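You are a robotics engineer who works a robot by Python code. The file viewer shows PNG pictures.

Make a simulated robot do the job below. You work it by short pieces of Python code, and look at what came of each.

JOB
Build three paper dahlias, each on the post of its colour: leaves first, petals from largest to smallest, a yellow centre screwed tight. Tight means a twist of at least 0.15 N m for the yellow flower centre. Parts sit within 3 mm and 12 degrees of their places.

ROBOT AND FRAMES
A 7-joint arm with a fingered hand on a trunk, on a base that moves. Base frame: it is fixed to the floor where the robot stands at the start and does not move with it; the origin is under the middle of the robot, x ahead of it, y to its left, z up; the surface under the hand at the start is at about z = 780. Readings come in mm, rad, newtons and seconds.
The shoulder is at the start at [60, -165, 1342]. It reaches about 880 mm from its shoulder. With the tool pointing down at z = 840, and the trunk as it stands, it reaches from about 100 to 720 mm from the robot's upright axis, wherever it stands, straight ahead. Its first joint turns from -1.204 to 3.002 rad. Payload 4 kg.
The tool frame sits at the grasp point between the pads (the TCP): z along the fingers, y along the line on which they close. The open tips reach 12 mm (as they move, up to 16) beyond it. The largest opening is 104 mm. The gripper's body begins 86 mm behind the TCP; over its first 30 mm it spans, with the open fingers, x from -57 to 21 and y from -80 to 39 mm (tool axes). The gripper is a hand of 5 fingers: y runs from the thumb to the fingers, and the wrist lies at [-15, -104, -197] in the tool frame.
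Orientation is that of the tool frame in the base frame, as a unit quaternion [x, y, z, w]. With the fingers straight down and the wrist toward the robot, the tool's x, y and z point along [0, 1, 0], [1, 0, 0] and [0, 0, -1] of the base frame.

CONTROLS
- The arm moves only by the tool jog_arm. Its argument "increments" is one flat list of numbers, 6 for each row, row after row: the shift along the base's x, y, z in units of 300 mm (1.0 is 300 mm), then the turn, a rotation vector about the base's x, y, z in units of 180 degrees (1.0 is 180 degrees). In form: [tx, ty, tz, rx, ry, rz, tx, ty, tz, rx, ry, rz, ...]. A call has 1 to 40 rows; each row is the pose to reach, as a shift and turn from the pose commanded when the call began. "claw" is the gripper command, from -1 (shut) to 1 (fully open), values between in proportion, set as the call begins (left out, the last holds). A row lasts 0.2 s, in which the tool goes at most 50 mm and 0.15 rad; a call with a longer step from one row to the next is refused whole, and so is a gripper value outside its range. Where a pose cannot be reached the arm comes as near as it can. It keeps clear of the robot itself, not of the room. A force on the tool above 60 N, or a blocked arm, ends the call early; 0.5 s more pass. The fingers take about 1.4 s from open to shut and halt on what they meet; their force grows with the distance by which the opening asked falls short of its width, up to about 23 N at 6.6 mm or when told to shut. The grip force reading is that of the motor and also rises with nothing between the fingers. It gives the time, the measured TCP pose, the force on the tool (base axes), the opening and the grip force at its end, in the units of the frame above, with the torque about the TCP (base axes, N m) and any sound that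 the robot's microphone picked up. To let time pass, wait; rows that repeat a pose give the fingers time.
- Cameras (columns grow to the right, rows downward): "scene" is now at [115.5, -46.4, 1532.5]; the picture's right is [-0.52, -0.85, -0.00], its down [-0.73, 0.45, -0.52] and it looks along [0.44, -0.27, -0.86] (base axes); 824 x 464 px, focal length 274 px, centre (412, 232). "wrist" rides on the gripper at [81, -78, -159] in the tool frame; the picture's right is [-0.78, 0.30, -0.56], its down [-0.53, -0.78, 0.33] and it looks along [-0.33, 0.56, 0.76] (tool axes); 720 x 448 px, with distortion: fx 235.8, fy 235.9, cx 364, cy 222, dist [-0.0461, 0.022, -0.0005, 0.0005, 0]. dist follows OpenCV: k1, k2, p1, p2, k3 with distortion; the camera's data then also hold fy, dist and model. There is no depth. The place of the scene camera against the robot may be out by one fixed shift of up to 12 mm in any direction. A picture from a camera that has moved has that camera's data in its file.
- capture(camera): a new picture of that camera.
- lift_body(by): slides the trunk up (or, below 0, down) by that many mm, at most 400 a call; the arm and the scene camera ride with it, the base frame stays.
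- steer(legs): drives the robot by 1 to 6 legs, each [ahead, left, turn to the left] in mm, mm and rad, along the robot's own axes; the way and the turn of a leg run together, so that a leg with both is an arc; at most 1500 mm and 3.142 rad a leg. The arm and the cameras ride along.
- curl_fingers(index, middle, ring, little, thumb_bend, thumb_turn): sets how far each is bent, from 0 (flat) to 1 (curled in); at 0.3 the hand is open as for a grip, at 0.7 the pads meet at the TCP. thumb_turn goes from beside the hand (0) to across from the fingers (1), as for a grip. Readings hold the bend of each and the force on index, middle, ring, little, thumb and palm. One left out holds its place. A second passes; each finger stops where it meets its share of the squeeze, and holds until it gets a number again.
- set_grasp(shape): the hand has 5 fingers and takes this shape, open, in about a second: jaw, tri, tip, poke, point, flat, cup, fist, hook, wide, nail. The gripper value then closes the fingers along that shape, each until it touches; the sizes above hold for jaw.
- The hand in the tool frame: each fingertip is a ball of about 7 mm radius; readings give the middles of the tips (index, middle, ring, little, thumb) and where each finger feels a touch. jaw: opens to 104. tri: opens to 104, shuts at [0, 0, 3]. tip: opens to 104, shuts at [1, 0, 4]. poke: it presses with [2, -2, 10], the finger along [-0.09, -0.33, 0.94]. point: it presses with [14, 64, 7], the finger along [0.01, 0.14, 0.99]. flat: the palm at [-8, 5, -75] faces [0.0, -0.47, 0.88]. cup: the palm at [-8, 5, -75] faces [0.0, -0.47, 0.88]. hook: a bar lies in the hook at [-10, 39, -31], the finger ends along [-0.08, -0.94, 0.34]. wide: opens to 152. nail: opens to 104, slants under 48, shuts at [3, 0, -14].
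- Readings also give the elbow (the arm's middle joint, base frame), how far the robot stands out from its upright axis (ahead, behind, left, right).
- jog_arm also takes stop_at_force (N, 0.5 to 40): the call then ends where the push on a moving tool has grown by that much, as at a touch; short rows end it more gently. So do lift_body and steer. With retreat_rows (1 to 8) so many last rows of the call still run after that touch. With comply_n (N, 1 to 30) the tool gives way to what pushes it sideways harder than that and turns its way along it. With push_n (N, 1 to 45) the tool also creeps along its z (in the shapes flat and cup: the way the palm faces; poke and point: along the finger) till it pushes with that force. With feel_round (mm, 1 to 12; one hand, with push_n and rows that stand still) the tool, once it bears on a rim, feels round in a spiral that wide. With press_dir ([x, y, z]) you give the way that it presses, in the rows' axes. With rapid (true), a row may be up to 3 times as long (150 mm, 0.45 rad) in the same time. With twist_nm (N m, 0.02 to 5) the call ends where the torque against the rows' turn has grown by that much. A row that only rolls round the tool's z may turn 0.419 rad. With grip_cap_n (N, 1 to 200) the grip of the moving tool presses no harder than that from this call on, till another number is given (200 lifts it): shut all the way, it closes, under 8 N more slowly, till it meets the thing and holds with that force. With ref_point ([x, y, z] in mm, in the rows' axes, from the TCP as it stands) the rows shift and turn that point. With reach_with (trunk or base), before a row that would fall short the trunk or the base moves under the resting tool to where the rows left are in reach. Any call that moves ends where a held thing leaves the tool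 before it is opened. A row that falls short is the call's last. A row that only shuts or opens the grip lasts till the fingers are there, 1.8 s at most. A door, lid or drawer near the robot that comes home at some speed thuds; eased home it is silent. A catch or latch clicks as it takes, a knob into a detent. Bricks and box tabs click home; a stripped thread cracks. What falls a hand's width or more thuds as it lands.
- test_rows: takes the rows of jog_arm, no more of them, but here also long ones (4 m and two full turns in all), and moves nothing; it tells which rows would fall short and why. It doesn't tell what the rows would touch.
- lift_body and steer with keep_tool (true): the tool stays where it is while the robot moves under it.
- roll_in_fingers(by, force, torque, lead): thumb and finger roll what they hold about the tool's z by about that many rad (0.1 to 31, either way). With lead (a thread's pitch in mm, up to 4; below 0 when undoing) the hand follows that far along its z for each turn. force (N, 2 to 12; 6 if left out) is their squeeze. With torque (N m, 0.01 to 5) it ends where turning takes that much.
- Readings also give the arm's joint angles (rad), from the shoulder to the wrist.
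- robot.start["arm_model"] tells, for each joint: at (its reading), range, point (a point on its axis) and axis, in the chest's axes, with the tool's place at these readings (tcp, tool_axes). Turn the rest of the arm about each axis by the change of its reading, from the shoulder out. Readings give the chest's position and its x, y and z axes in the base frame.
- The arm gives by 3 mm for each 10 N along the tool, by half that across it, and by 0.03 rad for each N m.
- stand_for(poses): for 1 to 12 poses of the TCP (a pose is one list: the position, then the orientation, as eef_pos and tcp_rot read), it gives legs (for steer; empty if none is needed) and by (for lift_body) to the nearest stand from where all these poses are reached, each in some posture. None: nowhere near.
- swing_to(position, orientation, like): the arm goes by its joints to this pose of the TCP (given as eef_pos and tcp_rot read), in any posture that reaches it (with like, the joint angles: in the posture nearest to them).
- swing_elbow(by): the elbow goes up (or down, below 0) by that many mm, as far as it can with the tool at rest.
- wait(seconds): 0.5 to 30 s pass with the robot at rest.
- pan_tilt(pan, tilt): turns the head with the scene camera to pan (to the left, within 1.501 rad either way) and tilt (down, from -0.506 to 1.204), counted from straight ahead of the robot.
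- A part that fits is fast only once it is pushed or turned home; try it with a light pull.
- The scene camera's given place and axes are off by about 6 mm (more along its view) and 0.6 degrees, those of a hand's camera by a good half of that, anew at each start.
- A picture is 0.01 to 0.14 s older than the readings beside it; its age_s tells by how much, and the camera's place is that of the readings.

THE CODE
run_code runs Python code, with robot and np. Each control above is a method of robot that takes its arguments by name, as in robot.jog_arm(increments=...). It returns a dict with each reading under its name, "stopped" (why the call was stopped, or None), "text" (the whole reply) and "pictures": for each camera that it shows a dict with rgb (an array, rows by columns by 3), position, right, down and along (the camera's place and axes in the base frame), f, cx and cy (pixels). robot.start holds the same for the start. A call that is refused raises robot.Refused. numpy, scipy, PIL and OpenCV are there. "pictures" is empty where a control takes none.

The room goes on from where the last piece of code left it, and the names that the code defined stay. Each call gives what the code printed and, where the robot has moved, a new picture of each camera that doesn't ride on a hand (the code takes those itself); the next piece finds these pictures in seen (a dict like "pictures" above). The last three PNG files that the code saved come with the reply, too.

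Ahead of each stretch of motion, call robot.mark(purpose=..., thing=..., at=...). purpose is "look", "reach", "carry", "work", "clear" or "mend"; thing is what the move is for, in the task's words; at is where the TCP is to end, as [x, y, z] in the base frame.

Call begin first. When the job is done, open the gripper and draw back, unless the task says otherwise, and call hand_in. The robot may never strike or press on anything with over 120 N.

Request:
begin()

```text
The code runs in /workdir/runs/start0.
clock: 0.0
eef_pos: [287.4, -484.0, 1156.0]
tcp_rot: [0.707, 0.707, 0.0, 0.0]
contact_force: [-0.4, -0.5, -0.1]
torque: [0.0, -0.02, 0.02]
width: 103.6
finger_force: 0.0
shape: jaw
bend: [0.3, 0.3, 0.3, 0.3, 0.3, 0.97]
finger forces: [0.0, 0.0, 0.0, 0.0, 0.1, 0.0]
fingertips: [[5.9, 58.0, 3.2], [-11.9, 58.5, 4.6], [-27.9, 59.1, 0.5], [-43.6, 57.6, -19.1], [0.1, -58.4, 1.8]]
joint angles: [1.361, 2.246, -1.443, 2.145, 1.737, -0.827, -0.133]
elbow: [-132.1, -444.9, 1382.6]
trunk travel left (down, up): [-837.0, 73.0]
robot x, y, heading: [1.2, -0.1, 0.004]
stands out: [363.0, 240.0, 240.0, 547.0]
chest position: [-0.2, -4.8, 1341.7]
chest axes: [[1.0, 0.0, 0.0002], [0.0, 1.0, 0.004], [-0.0002, -0.004, 1.0]]
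head pan, tilt: [-0.548, 1.026]
at 0 s; pictures: scene
```

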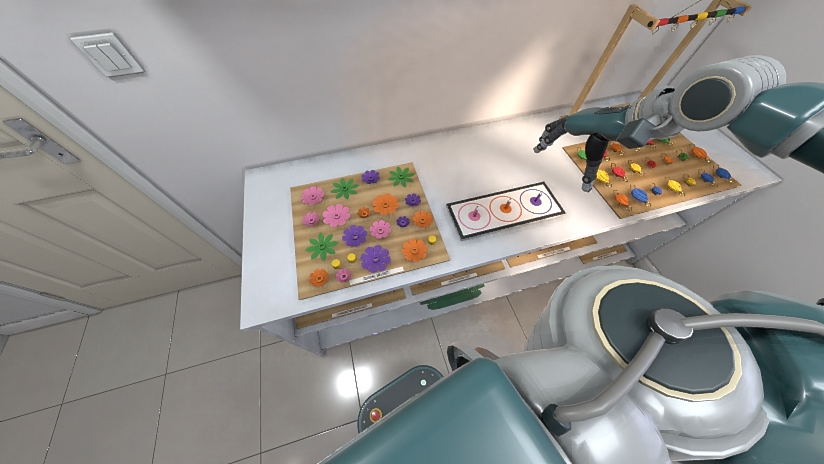

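```python
import cv2, json
from PIL import Image
print(robot.start.keys())
for k,v in robot.start.items():
    if k not in('pictures','text'): print(k, v)
p=robot.start['pictures']['scene']
print({k:v for k,v in p.items() if k!='rgb'})
def save(img,name,box=None,s=1):
    if box is not None:
        x0,y0,x1,y1=box; img=img[y0:y1,x0:x1]
    im=Image.fromarray(np.ascontiguousarray(img).astype(np.uint8))
    if s!=1: im=im.resize((int(im.width*s),int(im.height*s)),Image.LANCZOS)
    im.save(name)
save(p['rgb'],'a.png',(280,150,460,310),6)
save(p['rgb'],'b.png',(430,160,590,260),7)
w=robot.capture(camera='wrist')
print(w.keys())
w=w['pictures']['wrist']
print({k:v for k,v in w.items() if k!='rgb'})
save(w['rgb'],'c.png',None,2)
```

```text
dict_keys(['stopped', 'text', 'clock', 'eef_pos', 'tcp_rot', 'contact_force', 'torque', 'width', 'finger_force', 'shape', 'bend', 'finger forces', 'fingertips', 'joint angles', 'elbow', 'trunk travel left (down, up)', 'robot x, y, heading', 'stands out', 'chest position', 'chest axes', 'head pan, tilt', 'pictures', 'arm_model'])
stopped None
clock 0.0
eef_pos [287.4, -484.0, 1156.0]
tcp_rot [0.707, 0.707, 0.0, 0.0]
contact_force [-0.4, -0.5, -0.1]
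torque [0.0, -0.02, 0.02]
width 103.6
finger_force 0.0
shape jaw
bend [0.3, 0.3, 0.3, 0.3, 0.3, 0.97]
finger forces [0.0, 0.0, 0.0, 0.0, 0.1, 0.0]
fingertips [[5.9, 58.0, 3.2], [-11.9, 58.5, 4.6], [-27.9, 59.1, 0.5], [-43.6, 57.6, -19.1], [0.1, -58.4, 1.8]]
joint angles [1.361, 2.246, -1.443, 2.145, 1.737, -0.827, -0.133]
elbow [-132.1, -444.9, 1382.6]
trunk travel left (down, up) [-837.0, 73.0]
robot x, y, heading [1.2, -0.1, 0.004]
stands out [363.0, 240.0, 240.0, 547.0]
chest position [-0.2, -4.8, 1341.7]
chest axes [[1.0, 0.0, 0.0002], [0.0, 1.0, 0.004], [-0.0002, -0.004, 1.0]]
head pan, tilt [-0.548, 1.026]
arm_model {'at': [1.36188, 2.24624, -1.44286, 2.14431, 1.73678, -0.82798, -0.13212], 'range': [[-1.15192, 2.96706], [-0.40143, 2.56563], [-2.56563, 2.56563], [0.03491, 2.51327], [-2.86234, 2.86234], [-2.00713, 2.00713], [-3.00197, 3.00197]], 'point': [[60.3, -89.6, 0.3], [60.3, -159.6, 0.5], [-2.1, -239.1, 14.1], [-132.0, -437.1, 45.1], [-32.3, -467.0, 36.7], [183.1, -488.3, 14.9], [216.2, -488.6, -29.1]], 'axis': [[0.0, -1.0, 0.004], [-0.2076, -0.004, -0.9782], [-0.6116, -0.7799, 0.1329], [0.1085, 0.0837, 0.9906], [0.9901, -0.0978, -0.1002], [-0.1052, -0.9919, -0.0714], [0.6017, -0.0063, -0.7987]], 'slides': [False, False, False, False, False, False, False], 'tcp': [287.5, -474.8, -182.5], 'tool_axes': [[-0.0001, 1.0, -0.0079], [1.0, 0.0001, -0.0002], [-0.0002, -0.0079, -1.0]]}
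{'position': array([ 115.5,  -46.4, 1532.5]), 'right': array([-0.521 , -0.8536, -0.0036]), 'down': array([-0.7301,  0.4478, -0.5162]), 'along': array([ 0.4422, -0.2663, -0.8565]), 'f': 274.0, 'cx': 412.0, 'cy': 232.0, 'age_s': 0.029}
dict_keys(['stopped', 'text', 'taken', 'pictures'])
{'position': array([ 208.7, -401.9, 1315.1]), 'right': array([ 0.2965, -0.7756,  0.5572]), 'down': array([-0.7761, -0.5358, -0.3326]), 'along': array([ 0.5565, -0.3339, -0.7608]), 'f': 235.8, 'cx': 364.0, 'cy': 222.0, 'fy': 235.9, 'dist': array([-0.0461,  0.022 , -0.0005,  0.0005,  0.    ]), 'model': 'radial', 'age_s': 0.026}
at 0 s; pictures: a.png, b.png, c.png
```

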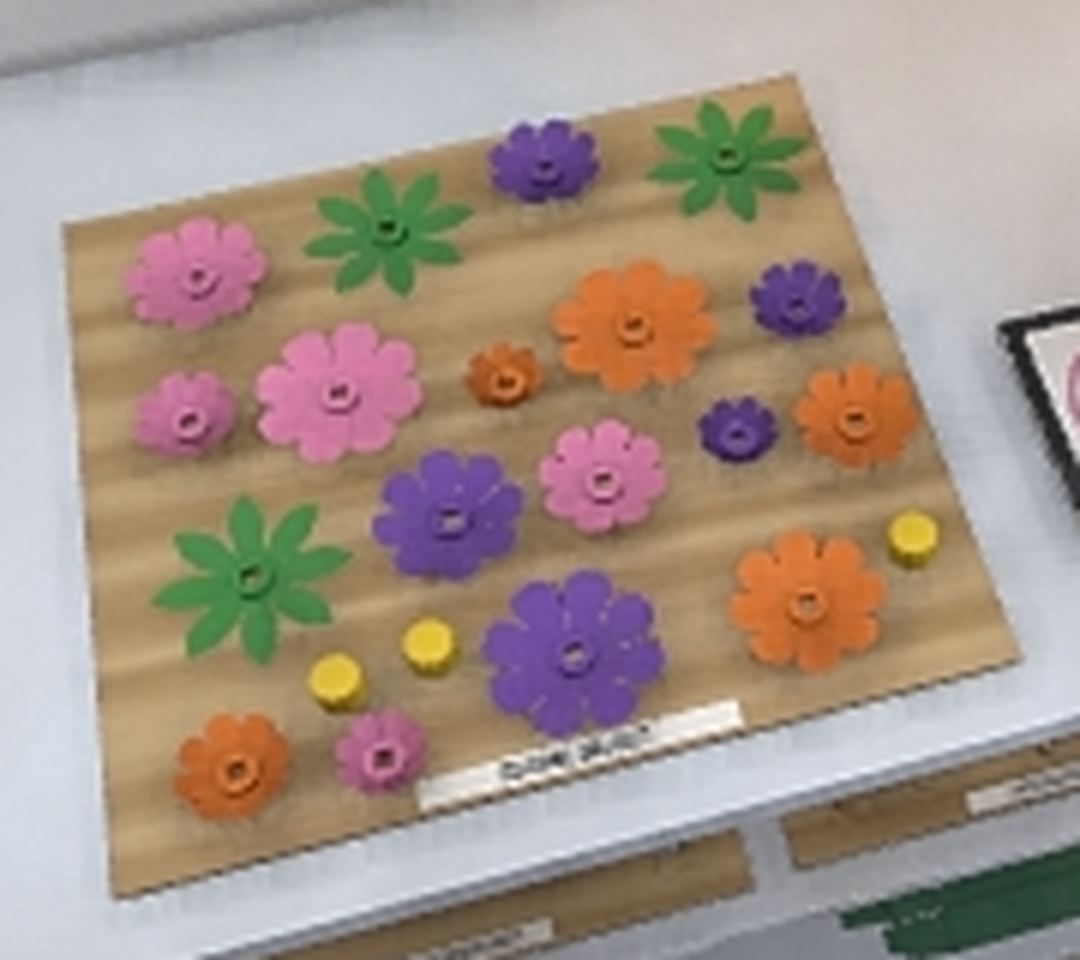

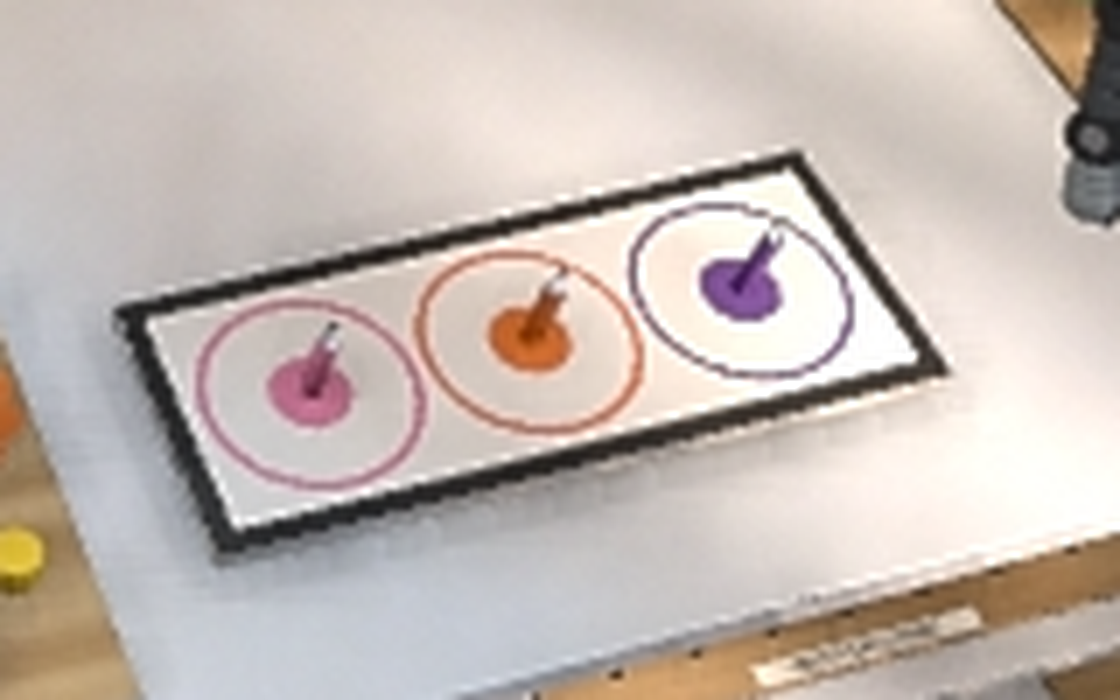

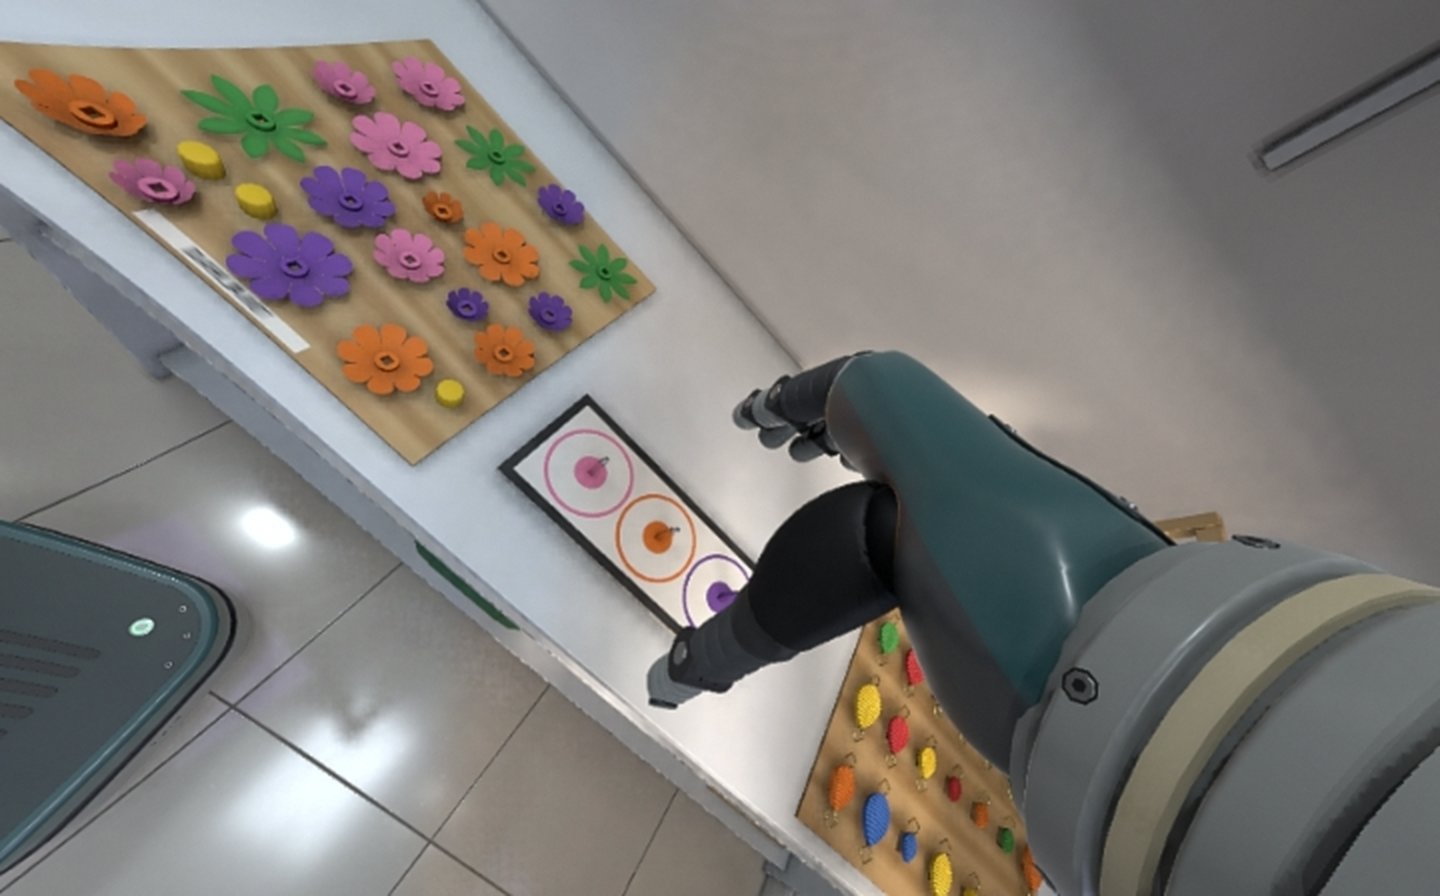

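```python
S0=p; W0=w
def ray(c,u,v):
    if 'dist' in c:
        K=np.array([[c['f'],0,c['cx']],[0,c.get('fy',c['f']),c['cy']],[0,0,1]])
        x,y=cv2.undistortPointsIter(np.array([[[u,v]]],float),K,np.array(c['dist'],float),None,None,(3,50,1e-9))[0,0]
    else:
        x=(u-c['cx'])/c['f']; y=(v-c['cy'])/c['f']
    d=np.array(c['right'])*x+np.array(c['down'])*y+np.array(c['along'])
    return np.array(c['position'],float), d/np.linalg.norm(d)
def onz(c,u,v,z):
    o,d=ray(c,u,v); return o+d*(z-o[2])/d[2]
def proj(c,P):
    P=np.atleast_2d(np.array(P,float))-np.array(c['position'])
    Z=P@c['along']; x=P@c['right']/Z; y=P@c['down']/Z
    if 'dist' in c:
        k1,k2,p1,p2,k3=c['dist']; r2=x*x+y*y; g=1+k1*r2+k2*r2**2+k3*r2**3
        x,y=x*g+2*p1*x*y+p2*(r2+2*x*x), y*g+p1*(r2+2*y*y)+2*p2*x*y
    return np.stack([c['cx']+c['f']*x,c['cy']+c.get('fy',c['f'])*y],-1)
def tri(obs):
    A=np.zeros((3,3));b=np.zeros(3);R=[]
    for c,u,v in obs:
        o,d=ray(c,u,v);M=np.eye(3)-np.outer(d,d);A+=M;b+=M@o;R.append((o,M))
    X=np.linalg.solve(A,b)
    return X,[round(float(np.linalg.norm(M@(X-o))),2) for o,M in R]
def ortho(c,x0,x1,y0,y1,z,s,interp=cv2.INTER_CUBIC):
    # picture up = +x, picture right = -y
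    xs=np.arange(x1,x0,-1/s); ys=np.arange(y1,y0,-1/s)
    X,Y=np.meshgrid(xs,ys,indexing='ij')
    uv=proj(c,np.stack([X.ravel(),Y.ravel(),np.full(X.size,z)],-1)).reshape(X.shape+(2,)).astype(np.float32)
    return cv2.remap(c['rgb'],uv[...,0],uv[...,1],interp)
np.set_printoptions(precision=2,suppress=True,linewidth=150)
sa=lambda x,y:(280+(x+.5)/6-.5,150+(y+.5)/6-.5)
sb=lambda x,y:(430+(x+.5)/7-.5,160+(y+.5)/7-.5)
wc=lambda x,y:((x+.5)/2-.5,(y+.5)/2-.5)
pts={'trayFR':(sa(794,74),wc(655,290)),'trayNR':(sa(1021,659),wc(414,464)),'trayFL':(sa(63,226),wc(431,40)),
'cardFL':(sb(113,310),wc(587,394)),'cardNL':(sb(222,553),wc(499,468)),
'pinkbase':(sb(311,390),wc(591,472)),'orbase':(sb(530,338),wc(657,538)),'purp1':(sa(574,654),wc(294,266)),'or2':(sa(807,603),wc(387,359)),'y':(sa(913,533),wc(450,391))}
for k,(a,b) in pts.items():
    print(k,*tri([(S0,*a),(W0,*b)]), onz(S0,*a,780),onz(W0,*b,780))
save(ortho(S0,150,750,-450,450,785,1.6),'a.png')
save(ortho(W0,150,750,-450,450,785,1.6),'b.png')
save(W0['rgb'],'c.png',(0,10,340,240),4)
```

```text
trayFR [ 744.91 -427.76  802.48] [3.53, 3.53] [ 768.95 -441.7   780.  ] [ 763.27 -427.9   780.  ]
trayNR [ 357.48 -324.07  788.39] [1.47, 1.47] [ 361.76 -327.22  780.  ] [ 358.3  -323.02  780.  ]
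trayFL [859.83  -7.46 803.84] [4.12, 4.12] [890.14  -6.97 780.  ] [883.45   9.59 780.  ]
cardFL [ 527.52 -426.52  799.62] [0.9, 0.9] [ 539.6  -437.03  780.  ] [ 538.57 -427.34  780.  ]
cardNL [ 393.11 -391.67  798.25] [1.75, 1.75] [ 401.93 -400.44  780.  ] [ 397.71 -391.42  780.  ]
pinkbase [ 440.98 -477.23  801.12] [1.08, 1.08] [ 451.6  -489.95  780.  ] [ 449.29 -480.25  780.  ]
orbase [ 411.54 -584.29  799.64] [0.88, 0.88] [ 420.44 -598.91  780.  ] [ 418.28 -591.15  780.  ]
purp1 [ 466.92 -133.36  803.62] [3.17, 3.17] [ 481.95 -136.4   780.  ] [ 475.14 -121.67  780.  ]
or2 [ 432.82 -245.56  802.47] [2.21, 2.21] [ 445.07 -251.92  780.  ] [ 440.13 -239.01  780.  ]
y [ 434.82 -309.73  810.57] [2.46, 2.46] [ 451.15 -321.25  780.  ] [ 445.66 -304.35  780.  ]
at 0 s; pictures: a.png, b.png, c.png
```

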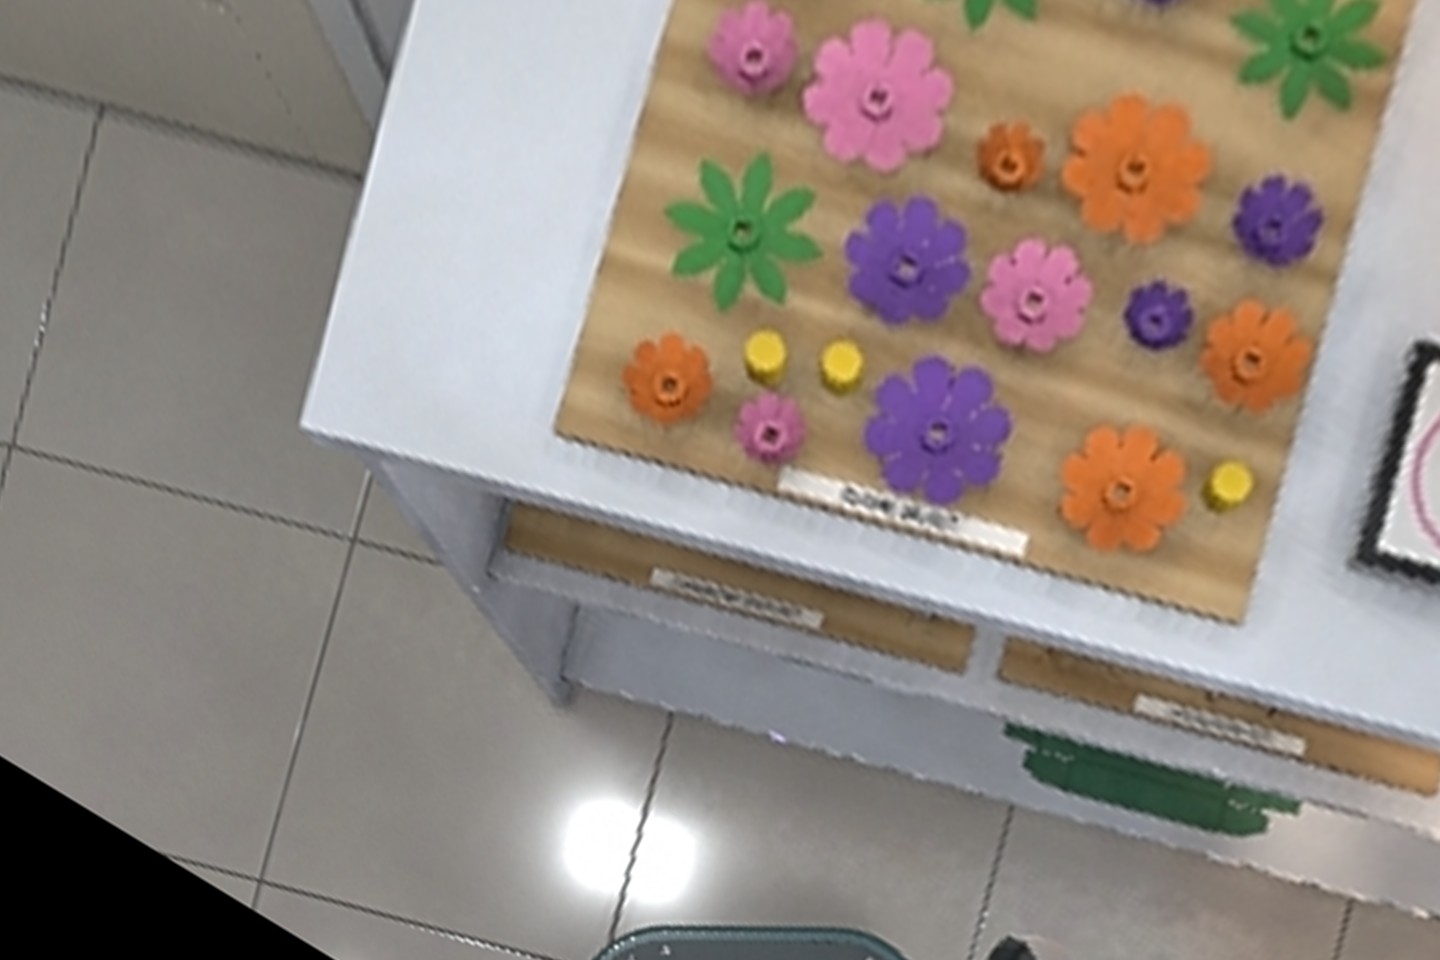

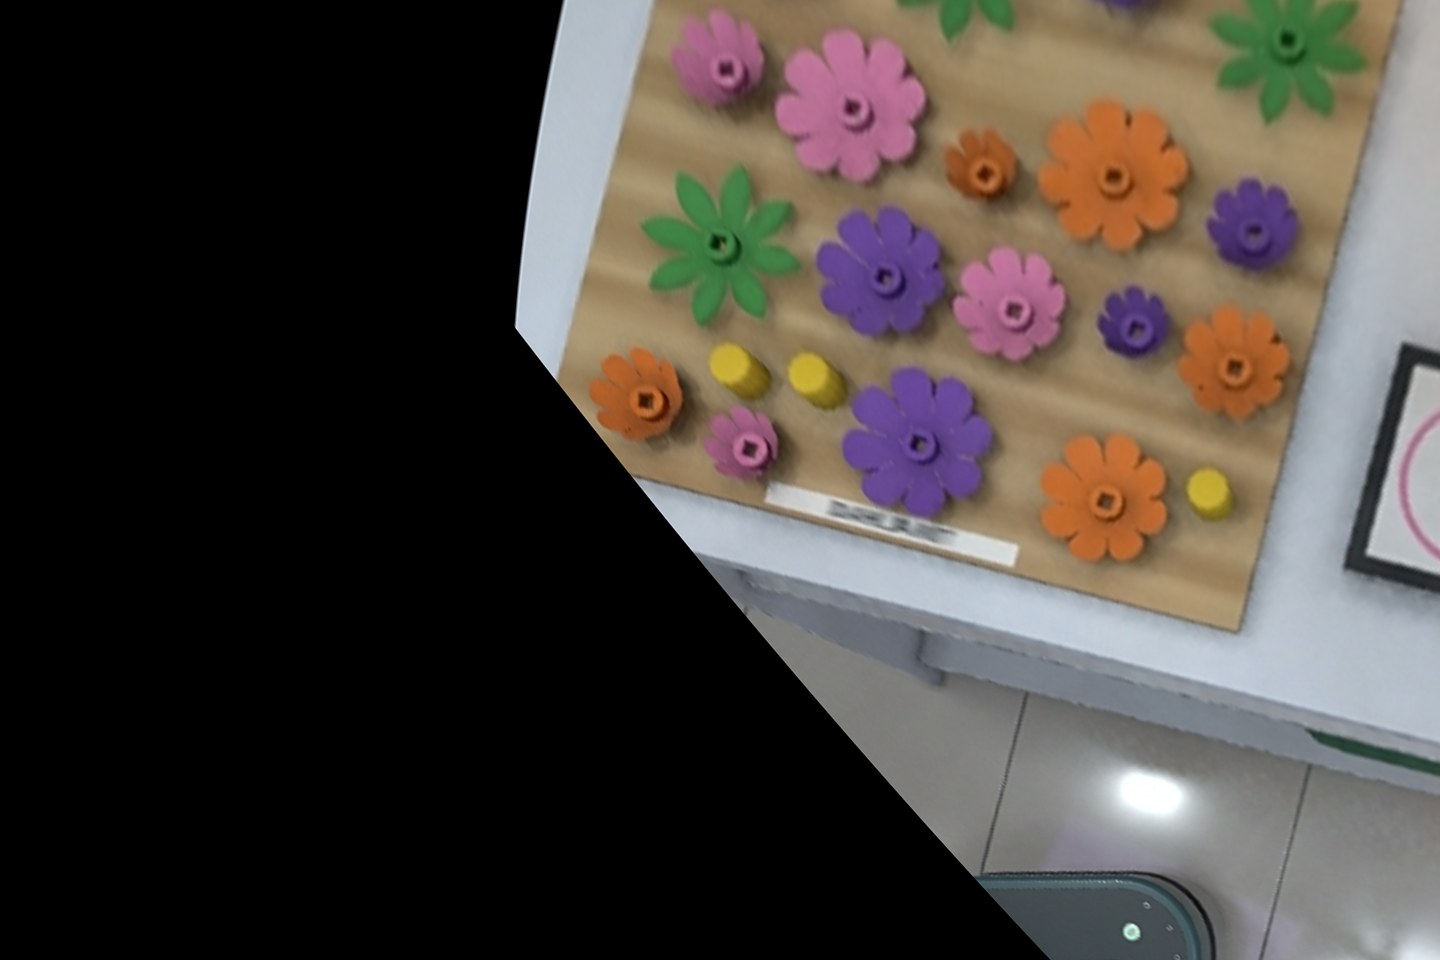

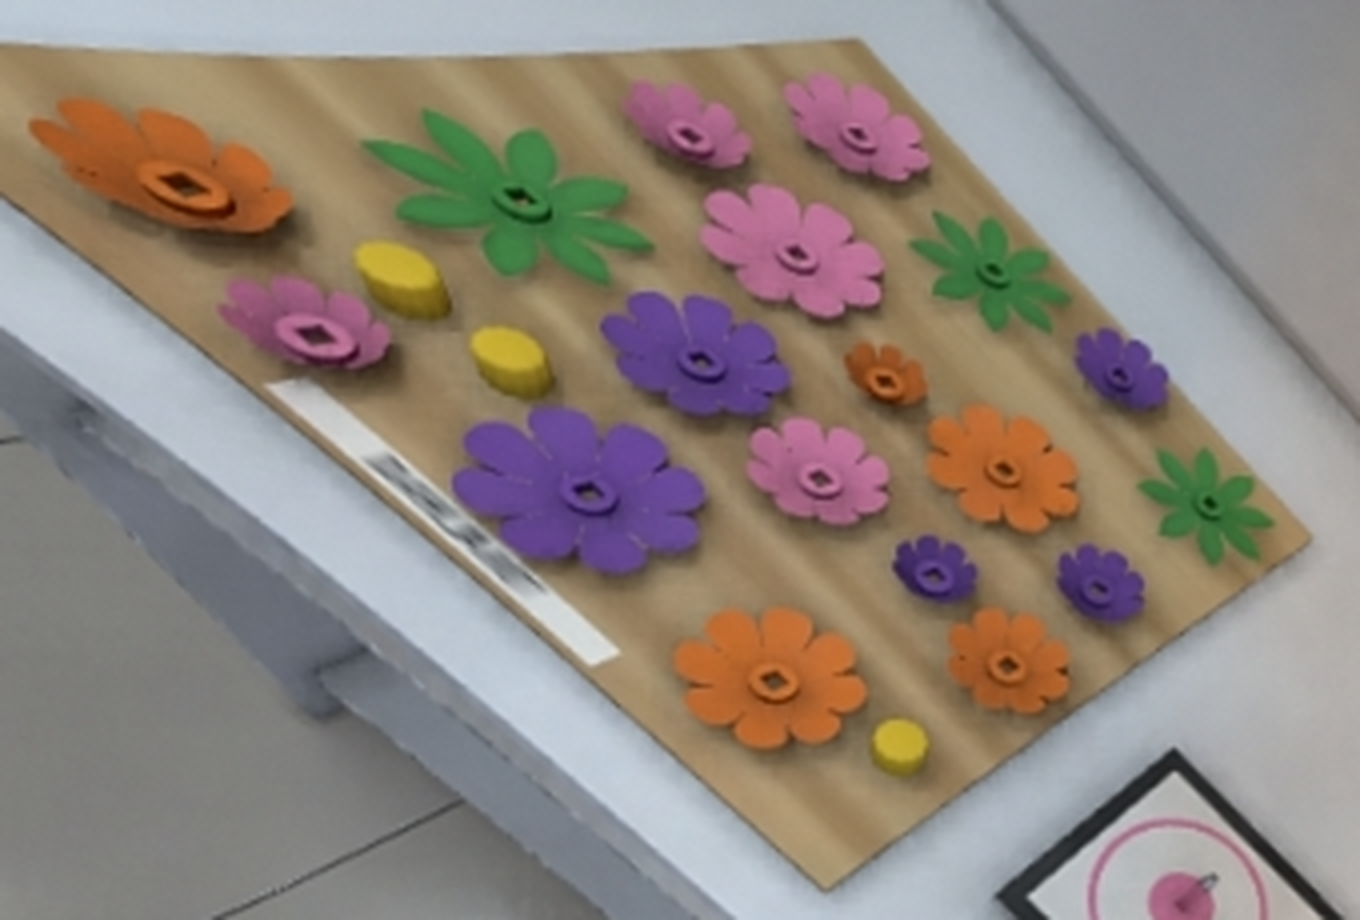

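```python
from scipy.spatial.transform import Rotation as Rot
px={'L1':(252,576),'L2':(388,229),'L3':(727,155),
'P1':(339,393),'P2':(198,277),'P3':(603,481),'P4':(189,420),'P5':(383,757),
'O1':(633,326),'O2':(807,603),'O3':(856,418),'O4':(237,770),'O5':(505,381),
'V1':(574,654),'V2':(451,520),'V3':(545,165),'V4':(797,304),'V5':(737,432),
'Y1':(336,675),'Y2':(429,640),'Y3':(913,533)}
wpx={'L1':(518,197),'L2':(991,270),'L3':(1209,502),'P1':(796,253),'P2':(858,134),'P3':(820,478),'P4':(690,135),'P5':(316,334),
'O1':(1003,470),'O2':(774,680),'O3':(1009,664),'O4':(184,184),'O5':(884,381),'V1':(589,490),'V2':(701,359),'V3':(1121,373),'V4':(1099,586),'V5':(934,572),
'Y1':(398,266),'Y2':(508,350),'Y3':(900,741)}
wz=lambda x,y:((x+.5)/4-.5,10+(y+.5)/4-.5)
pos={}
n=np.array([np.cos(-.27),np.sin(-.27),0]); l=np.array([-n[1],n[0],0])
for k in px:
    z=800 if k[0]=='Y' else 790
    a=onz(S0,*sa(*px[k]),z); b=onz(W0,*wz(*wpx[k]),z); pos[k]=(a+b)/2
    print(k,a,b,'uv',round(pos[k]@n),round(pos[k]@l))
for k,q in {'pP':(311,390),'pO':(530,338),'pV':(741,288)}.items():
    pos[k]=onz(S0,*sb(*q),795);print(k,pos[k],round(pos[k]@n),round(pos[k]@l))
R0=np.array([[0,1,0],[1,0,0],[0,0,-1.]]).T
def Rdown(yaw): return Rot.from_euler('z',yaw,degrees=True).as_matrix()@R0
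def quat(R): return list(map(float,Rot.from_matrix(R).as_quat()))
poses=[[*map(float,pos[k]),*quat(Rdown(y))] for k,y in [('P2',10),('L2',0),('V3',-10),('L3',-15),('O4',20),('P5',20),('Y3',-15),('pP',-15),('pV',-30),('pV',-60)]]
print(robot.stand_for(poses=poses))
save(ortho(S0,100,1000,-1100,400,780,0.9),'a.png')
```

```text
L1 [602.63 -14.73 790.  ] [593.91  -2.21 790.  ] uv 579 151
L2 [ 777.9  -169.04  790.  ] [ 771.03 -153.95  790.  ] uv 789 51
L3 [ 723.92 -367.    790.  ] [ 720.73 -354.26  790.  ] uv 792 -155
P1 [684.91 -98.18 790.  ] [677.97 -85.27 790.  ] uv 681 93
P2 [802.26 -61.33 790.  ] [794.5 -45.5 790. ] uv 784 161
P3 [ 559.06 -195.06  790.  ] [ 553.   -185.56  790.  ] uv 587 -35
P4 [711.06 -21.59 790.  ] [702.67  -7.2  790.  ] uv 685 175
P5 [476.48 -31.47 790.  ] [467.64 -21.59 790.  ] uv 462 100
O1 [ 640.74 -257.48  790.  ] [ 634.58 -247.22  790.  ] uv 682 -73
O2 [ 440.69 -249.19  790.  ] [ 434.97 -242.38  790.  ] uv 488 -120
O3 [ 522.76 -330.94  790.  ] [ 518.54 -322.48  790.  ] uv 589 -176
O4 [506.96  31.03 790.  ] [497.4   42.51 790.  ] uv 474 169
O5 [ 644.48 -179.38  790.  ] [ 637.06 -167.25  790.  ] uv 664 4
V1 [ 477.08 -135.2   790.  ] [ 471.46 -126.15  790.  ] uv 492 1
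V2 [ 579.47 -116.03  790.  ] [ 574.39 -104.99  790.  ] uv 586 47
V3 [ 774.23 -269.9   790.  ] [ 769.85 -255.08  790.  ] uv 814 -47
V4 [ 605.73 -344.16  790.  ] [ 602.94 -333.49  790.  ] uv 673 -165
V5 [ 548.69 -271.32  790.  ] [ 542.87 -260.16  790.  ] uv 597 -111
Y1 [522.91 -29.59 800.  ] [514.17 -17.14 800.  ] uv 506 116
Y2 [516.47 -76.38 800.  ] [507.77 -65.12 800.  ] uv 512 68
Y3 [ 442.23 -313.94  800.  ] [ 437.39 -307.35  800.  ] uv 507 -182
pP [ 444.9 -481.1  795. ] 557 -345
pO [ 414.36 -587.89  795.  ] 556 -456
pV [ 383.92 -694.17  795.  ] 555 -567
{'stopped': None, 'text': 'legs: [[150.0, -75.0, 0.0], [0.0, 0.0, 0.262]]\nby: -100.0', 'legs': [[150.0, -75.0, 0.0], [0.0, 0.0, 0.262]], 'by': -100.0, 'pictures': {}}
at 0 s; pictures: scene, a.png
```

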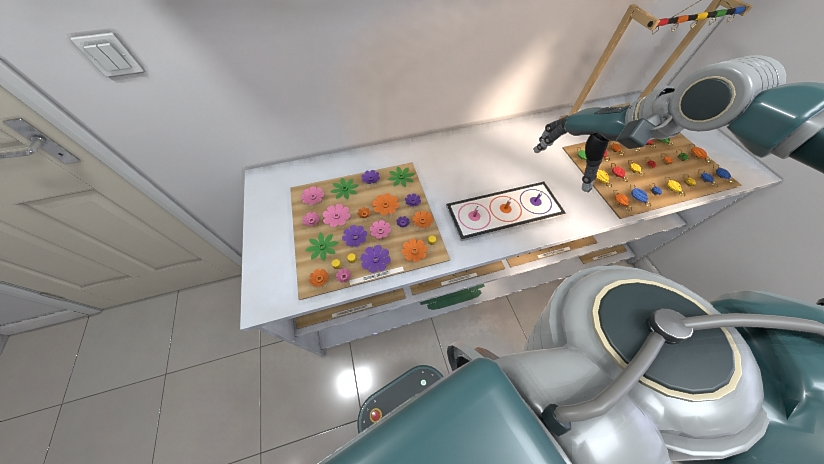

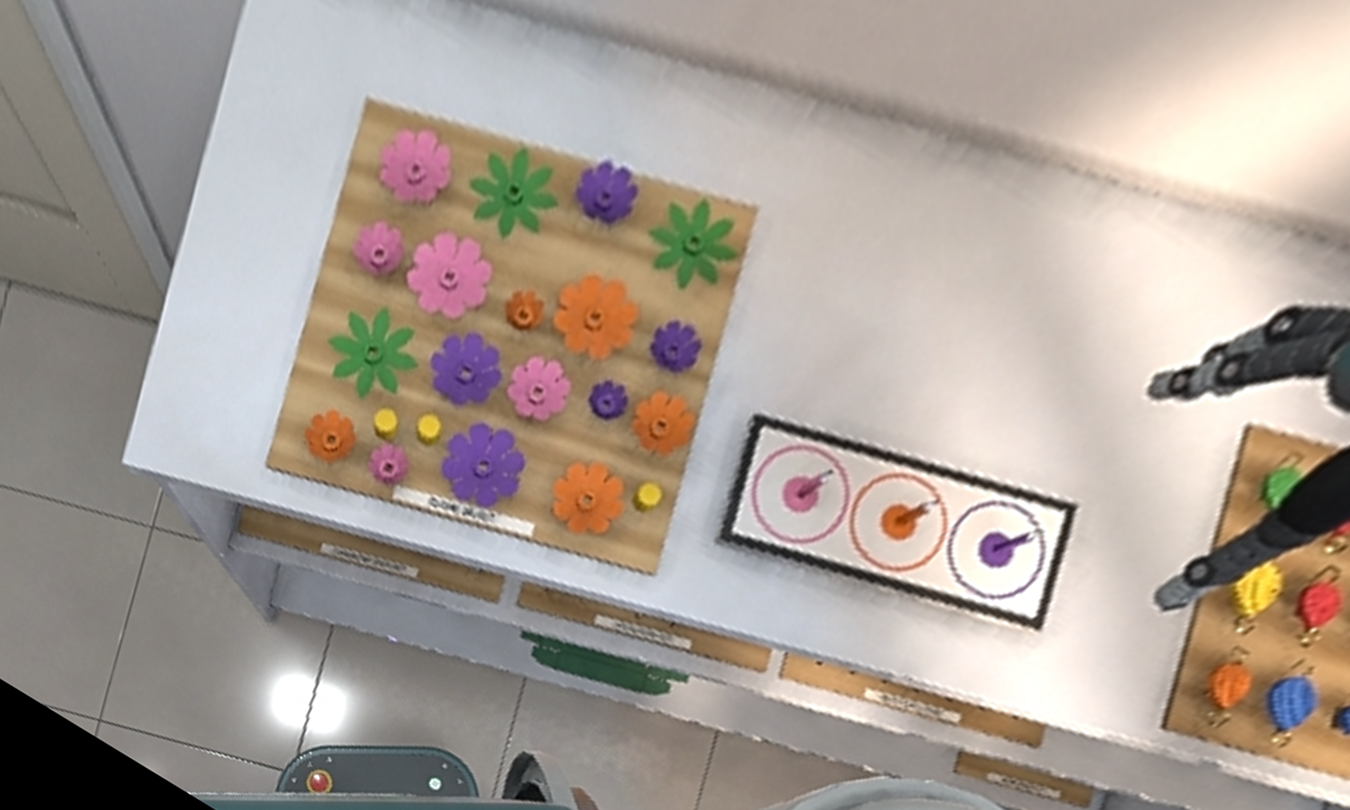

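```python
from scipy.optimize import least_squares
AM=robot.start['arm_model']
q0=np.array(AM['at']); AP=np.array(AM['point']); AX=np.array(AM['axis']); AX/=np.linalg.norm(AX,axis=1)[:,None]; RG=np.array(AM['range'])
def fk(q):
    R=np.eye(3);t=np.zeros(3);pts=[]
    for i in range(7):
        pts.append(R@AP[i]+t)
        Ri=Rot.from_rotvec(AX[i]*(q[i]-q0[i])).as_matrix()
        t=t+R@(AP[i]-Ri@AP[i]);R=R@Ri
    return R@np.array(AM['tcp'])+t, R@np.array(AM['tool_axes']).T, np.array(pts)
def stand_eval(bx,by,h,dz):
    Rb=Rot.from_euler('z',h).as_matrix()
    sh=np.array([bx,by,1342+dz])+Rb@np.array([60,-165,0])
    out={}
    for k,P in pos.items():
        a=np.degrees(np.arctan2(P[1]-sh[1],P[0]-sh[0]))
        wr=P+Rdown(a)@np.array([-15,-104,-197])
        out[k]=(int(np.linalg.norm(wr-sh)),int(a))
    return sh,out
for q4 in (0.035,0.3,0.5,0.7,1.0,2.0,2.5):
    q=q0.copy();q[3]=q4;pp=fk(q)[2];print(q4,np.linalg.norm(pp[5]-pp[1]))
for u,v,h,dz in [(120,0,-.27,-200),(120,30,0,-200),(125,0,0.1,-150),(130,-20,.15,-170)]:
    b=u*n+v*l
    print(b,h,dz,*stand_eval(b[0],b[1],h,dz))
for z in (200,300,400): print(z,[onz(S0,*q,z)[:2] for q in [(360,425),(365,398),(420,366),(437,372),(452,343)]])
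save(S0['rgb'],'a.png',(280,240,620,464),4)
```

```text
0.035 660.5960000573679
0.3 658.5682404679234
0.5 649.3907405374666
0.7 633.7310734795434
1.0 598.4482512357109
2.0 390.60451572527256
2.5 246.78291993898304
[115.65 -32.01   0.  ] -0.27 -200 [ 129.47 -207.03 1142.  ] {'L1': (434, 22), 'L2': (564, 4), 'L3': (531, -14), 'P1': (485, 11), 'P2': (602, 12), 'P3': (358, 2), 'P4': (528, 18), 'P5': (323, 27), 'O1': (435, -5), 'O2': (258, -7), 'O3': (342, -17), 'O4': (375, 33), 'O5': (437, 3), 'V1': (293, 12), 'V2': (386, 12), 'V3': (562, -4), 'V4': (418, -15), 'V5': (352, -8), 'Y1': (357, 25), 'Y2': (335, 19), 'Y3': (266, -18), 'pP': (348, -40), 'pO': (401, -53), 'pV': (470, -62)}
[123.65  -3.09   0.  ] 0 -200 [ 183.65 -168.09 1142.  ] {'L1': (374, 21), 'L2': (511, 0), 'L3': (493, -19), 'P1': (428, 8), 'P2': (544, 10), 'P3': (310, -3), 'P4': (467, 16), 'P5': (267, 26), 'O1': (390, -10), 'O2': (224, -16), 'O3': (310, -25), 'O4': (315, 32), 'O5': (385, 0), 'V1': (244, 7), 'V2': (332, 8), 'V3': (515, -9), 'V4': (383, -22), 'V5': (312, -15), 'Y1': (298, 23), 'Y2': (279, 16), 'Y3': (238, -29), 'pP': (339, -50), 'pO': (404, -61), 'pV': (483, -69)}
[120.47 -33.34   0.  ] 0.1 -150 [ 196.64 -191.53 1192.  ] {'L1': (395, 24), 'L2': (517, 2), 'L3': (493, -17), 'P1': (441, 11), 'P2': (553, 12), 'P3': (327, 0), 'P4': (482, 19), 'P5': (298, 30), 'O1': (398, -7), 'O2': (250, -12), 'O3': (321, -22), 'O4': (345, 36), 'O5': (397, 2), 'V1': (273, 12), 'V2': (351, 12), 'V3': (518, -7), 'V4': (388, -19), 'V5': (325, -11), 'Y1': (324, 27), 'Y2': (304, 20), 'Y3': (257, -26), 'pP': (342, -49), 'pO': (401, -61), 'pV': (476, -69)}
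[119.96 -53.95   0.  ] 0.15 -170 [ 203.94 -208.13 1172.  ] {'L1': (385, 26), 'L2': (503, 4), 'L3': (474, -16), 'P1': (429, 13), 'P2': (542, 14), 'P3': (310, 2), 'P4': (472, 21), 'P5': (287, 34), 'O1': (380, -5), 'O2': (228, -9), 'O3': (298, -20), 'O4': (337, 39), 'O5': (382, 4), 'V1': (256, 15), 'V2': (337, 14), 'V3': (502, -5), 'V4': (367, -18), 'V5': (305, -9), 'Y1': (314, 30), 'Y2': (292, 24), 'Y3': (233, -23), 'pP': (316, -48), 'pO': (376, -61), 'pV': (451, -69)}
200 [array([144.79, 184.3 ]), array([217.26, 126.25]), array([ 199.52, -133.18]), array([ 141.21, -183.6 ]), array([ 203.45, -308.25])]
300 [array([142.6 , 166.98]), array([209.62, 113.29]), array([ 193.22, -126.66]), array([ 139.28, -173.3 ]), array([ 196.85, -288.6 ])]
400 [array([140.4 , 149.67]), array([201.99, 100.34]), array([ 186.91, -120.15]), array([ 137.35, -163.01]), array([ 190.25, -268.94])]
at 0 s; pictures: a.png
```

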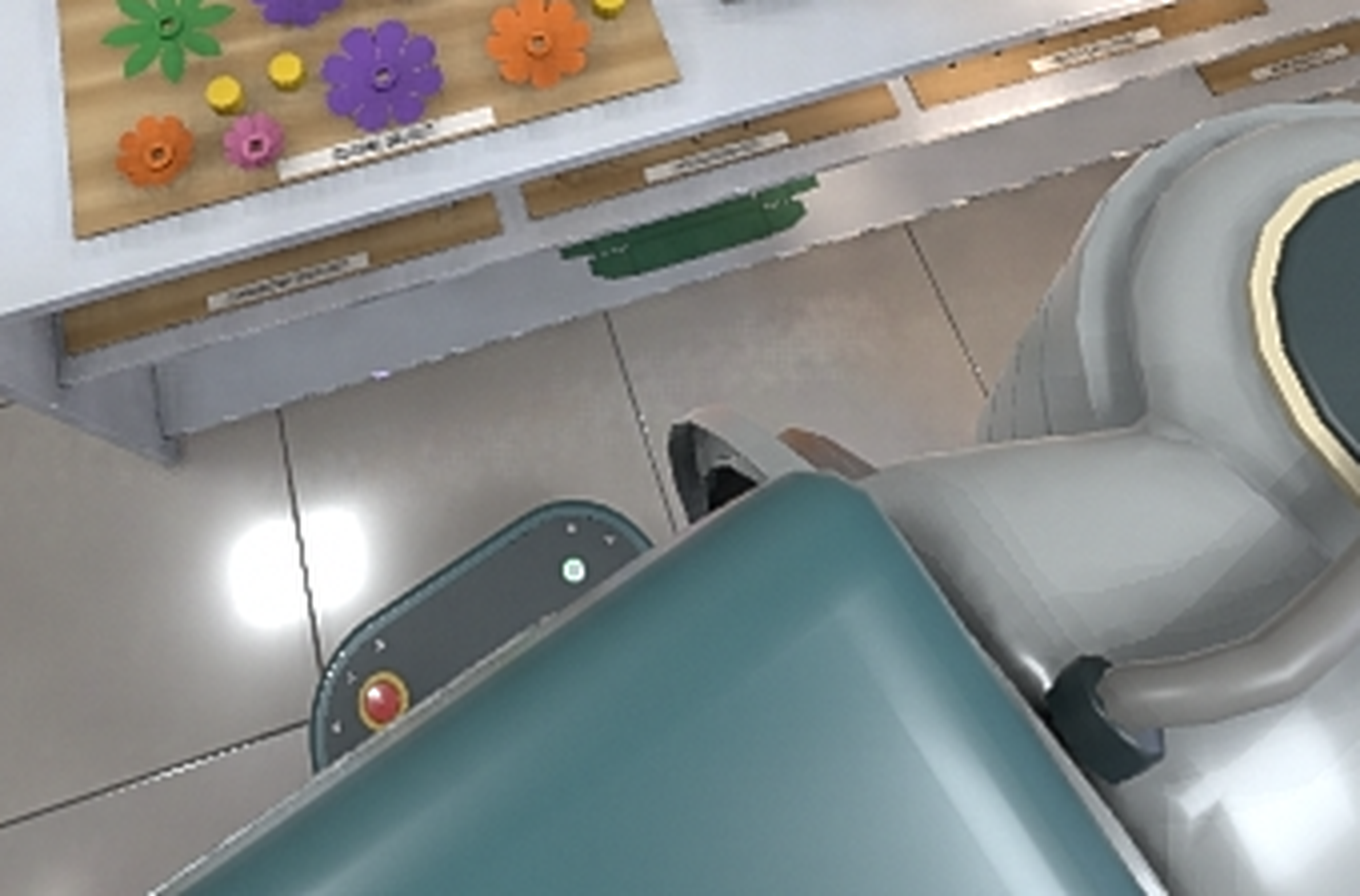

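```python
LOG=[]; PICS=[]
ST=robot.start
def upd(r,show=True):
    global ST
    ST=r; LOG.append({k:v for k,v in r.items() if k not in('pictures',)})
    if show: print('t',r['clock'],'pos',r['eef_pos'],'q',r['tcp_rot'],'F',r['contact_force'],'T',r['torque'],'w',r['width'],'ff',r['finger_force'],'stop',r['stopped'])
    return r
def snap(tag=''):
    c=robot.capture(camera='wrist')['pictures']['wrist']
    c=dict(c); c['tag']=tag; c['st']={k:v for k,v in ST.items() if k not in('pictures','text','arm_model')}
    PICS.append(c); return c
W0=snap('start')
robot.mark(purpose='reach',thing='leaves (stand within reach of the tray and posts)',at=[407,-484,1086])
r=upd(robot.steer(legs=[[120,0,0]])); print(r['text'])
W1=snap('steered')
r=upd(robot.lift_body(by=-70)); print(r['text'])
W2=snap('lowered')
save(W2['rgb'],'a.png',None,2)
```

```text
t 1.8 pos [407.5, -483.8, 1155.0] q [0.707, 0.707, 0.001, -0.001] F [0.2, -0.7, -0.4] T [0.01, 0.04, 0.03] w 103.6 ff 0.2 stop None
clock: 1.8
eef_pos: [407.5, -483.8, 1155.0]
tcp_rot: [0.707, 0.707, 0.001, -0.001]
contact_force: [0.2, -0.7, -0.4]
torque: [0.01, 0.04, 0.03]
width: 103.6
finger_force: 0.2
shape: jaw
bend: [0.3, 0.3, 0.3, 0.3, 0.3, 0.97]
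finger forces: [0.0, 0.0, 0.0, 0.1, 0.0, 0.0]
fingertips: [[5.9, 58.0, 3.2], [-11.9, 58.5, 4.6], [-27.9, 59.1, 0.5], [-43.6, 57.6, -19.1], [0.1, -58.4, 1.8]]
joint angles: [1.361, 2.246, -1.443, 2.143, 1.738, -0.827, -0.133]
elbow: [-10.2, -445.2, 1385.5]
trunk travel left (down, up): [-837.0, 73.0]
robot x, y, heading: [119.5, -1.2, 0.0]
stands out: [364.0, 240.0, 240.0, 547.0]
chest position: [120.4, -5.1, 1342.5]
chest axes: [[1.0, 0.0001, -0.0003], [-0.0001, 1.0, 0.0041], [0.0003, -0.0041, 1.0]]
head pan, tilt: [-0.548, 1.026]
t 3.2 pos [408.8, -484.5, 1085.3] q [0.707, 0.707, 0.001, -0.001] F [-0.7, -0.2, 0.5] T [0.0, 0.0, -0.01] w 103.6 ff 0.1 stop None
clock: 3.2
eef_pos: [408.8, -484.5, 1085.3]
tcp_rot: [0.707, 0.707, 0.001, -0.001]
contact_force: [-0.7, -0.2, 0.5]
torque: [0.0, 0.0, -0.01]
width: 103.6
finger_force: 0.1
shape: jaw
bend: [0.3, 0.3, 0.3, 0.3, 0.3, 0.97]
finger forces: [0.1, 0.0, 0.0, 0.0, 0.1, 0.0]
fingertips: [[5.9, 58.0, 3.2], [-11.9, 58.5, 4.6], [-27.9, 59.1, 0.5], [-43.6, 57.6, -19.1], [0.1, -58.4, 1.8]]
joint angles: [1.356, 2.246, -1.447, 2.143, 1.738, -0.819, -0.136]
elbow: [-14.9, -443.7, 1316.4]
trunk travel left (down, up): [-767.0, 143.0]
robot x, y, heading: [119.8, -1.2, 0.0]
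stands out: [363.0, 240.0, 240.0, 547.0]
chest position: [120.4, -4.7, 1274.0]
chest axes: [[1.0, -0.0001, 0.0003], [0.0001, 1.0, 0.004], [-0.0003, -0.004, 1.0]]
head pan, tilt: [-0.548, 1.026]
at 3 s; pictures: scene, a.png
```

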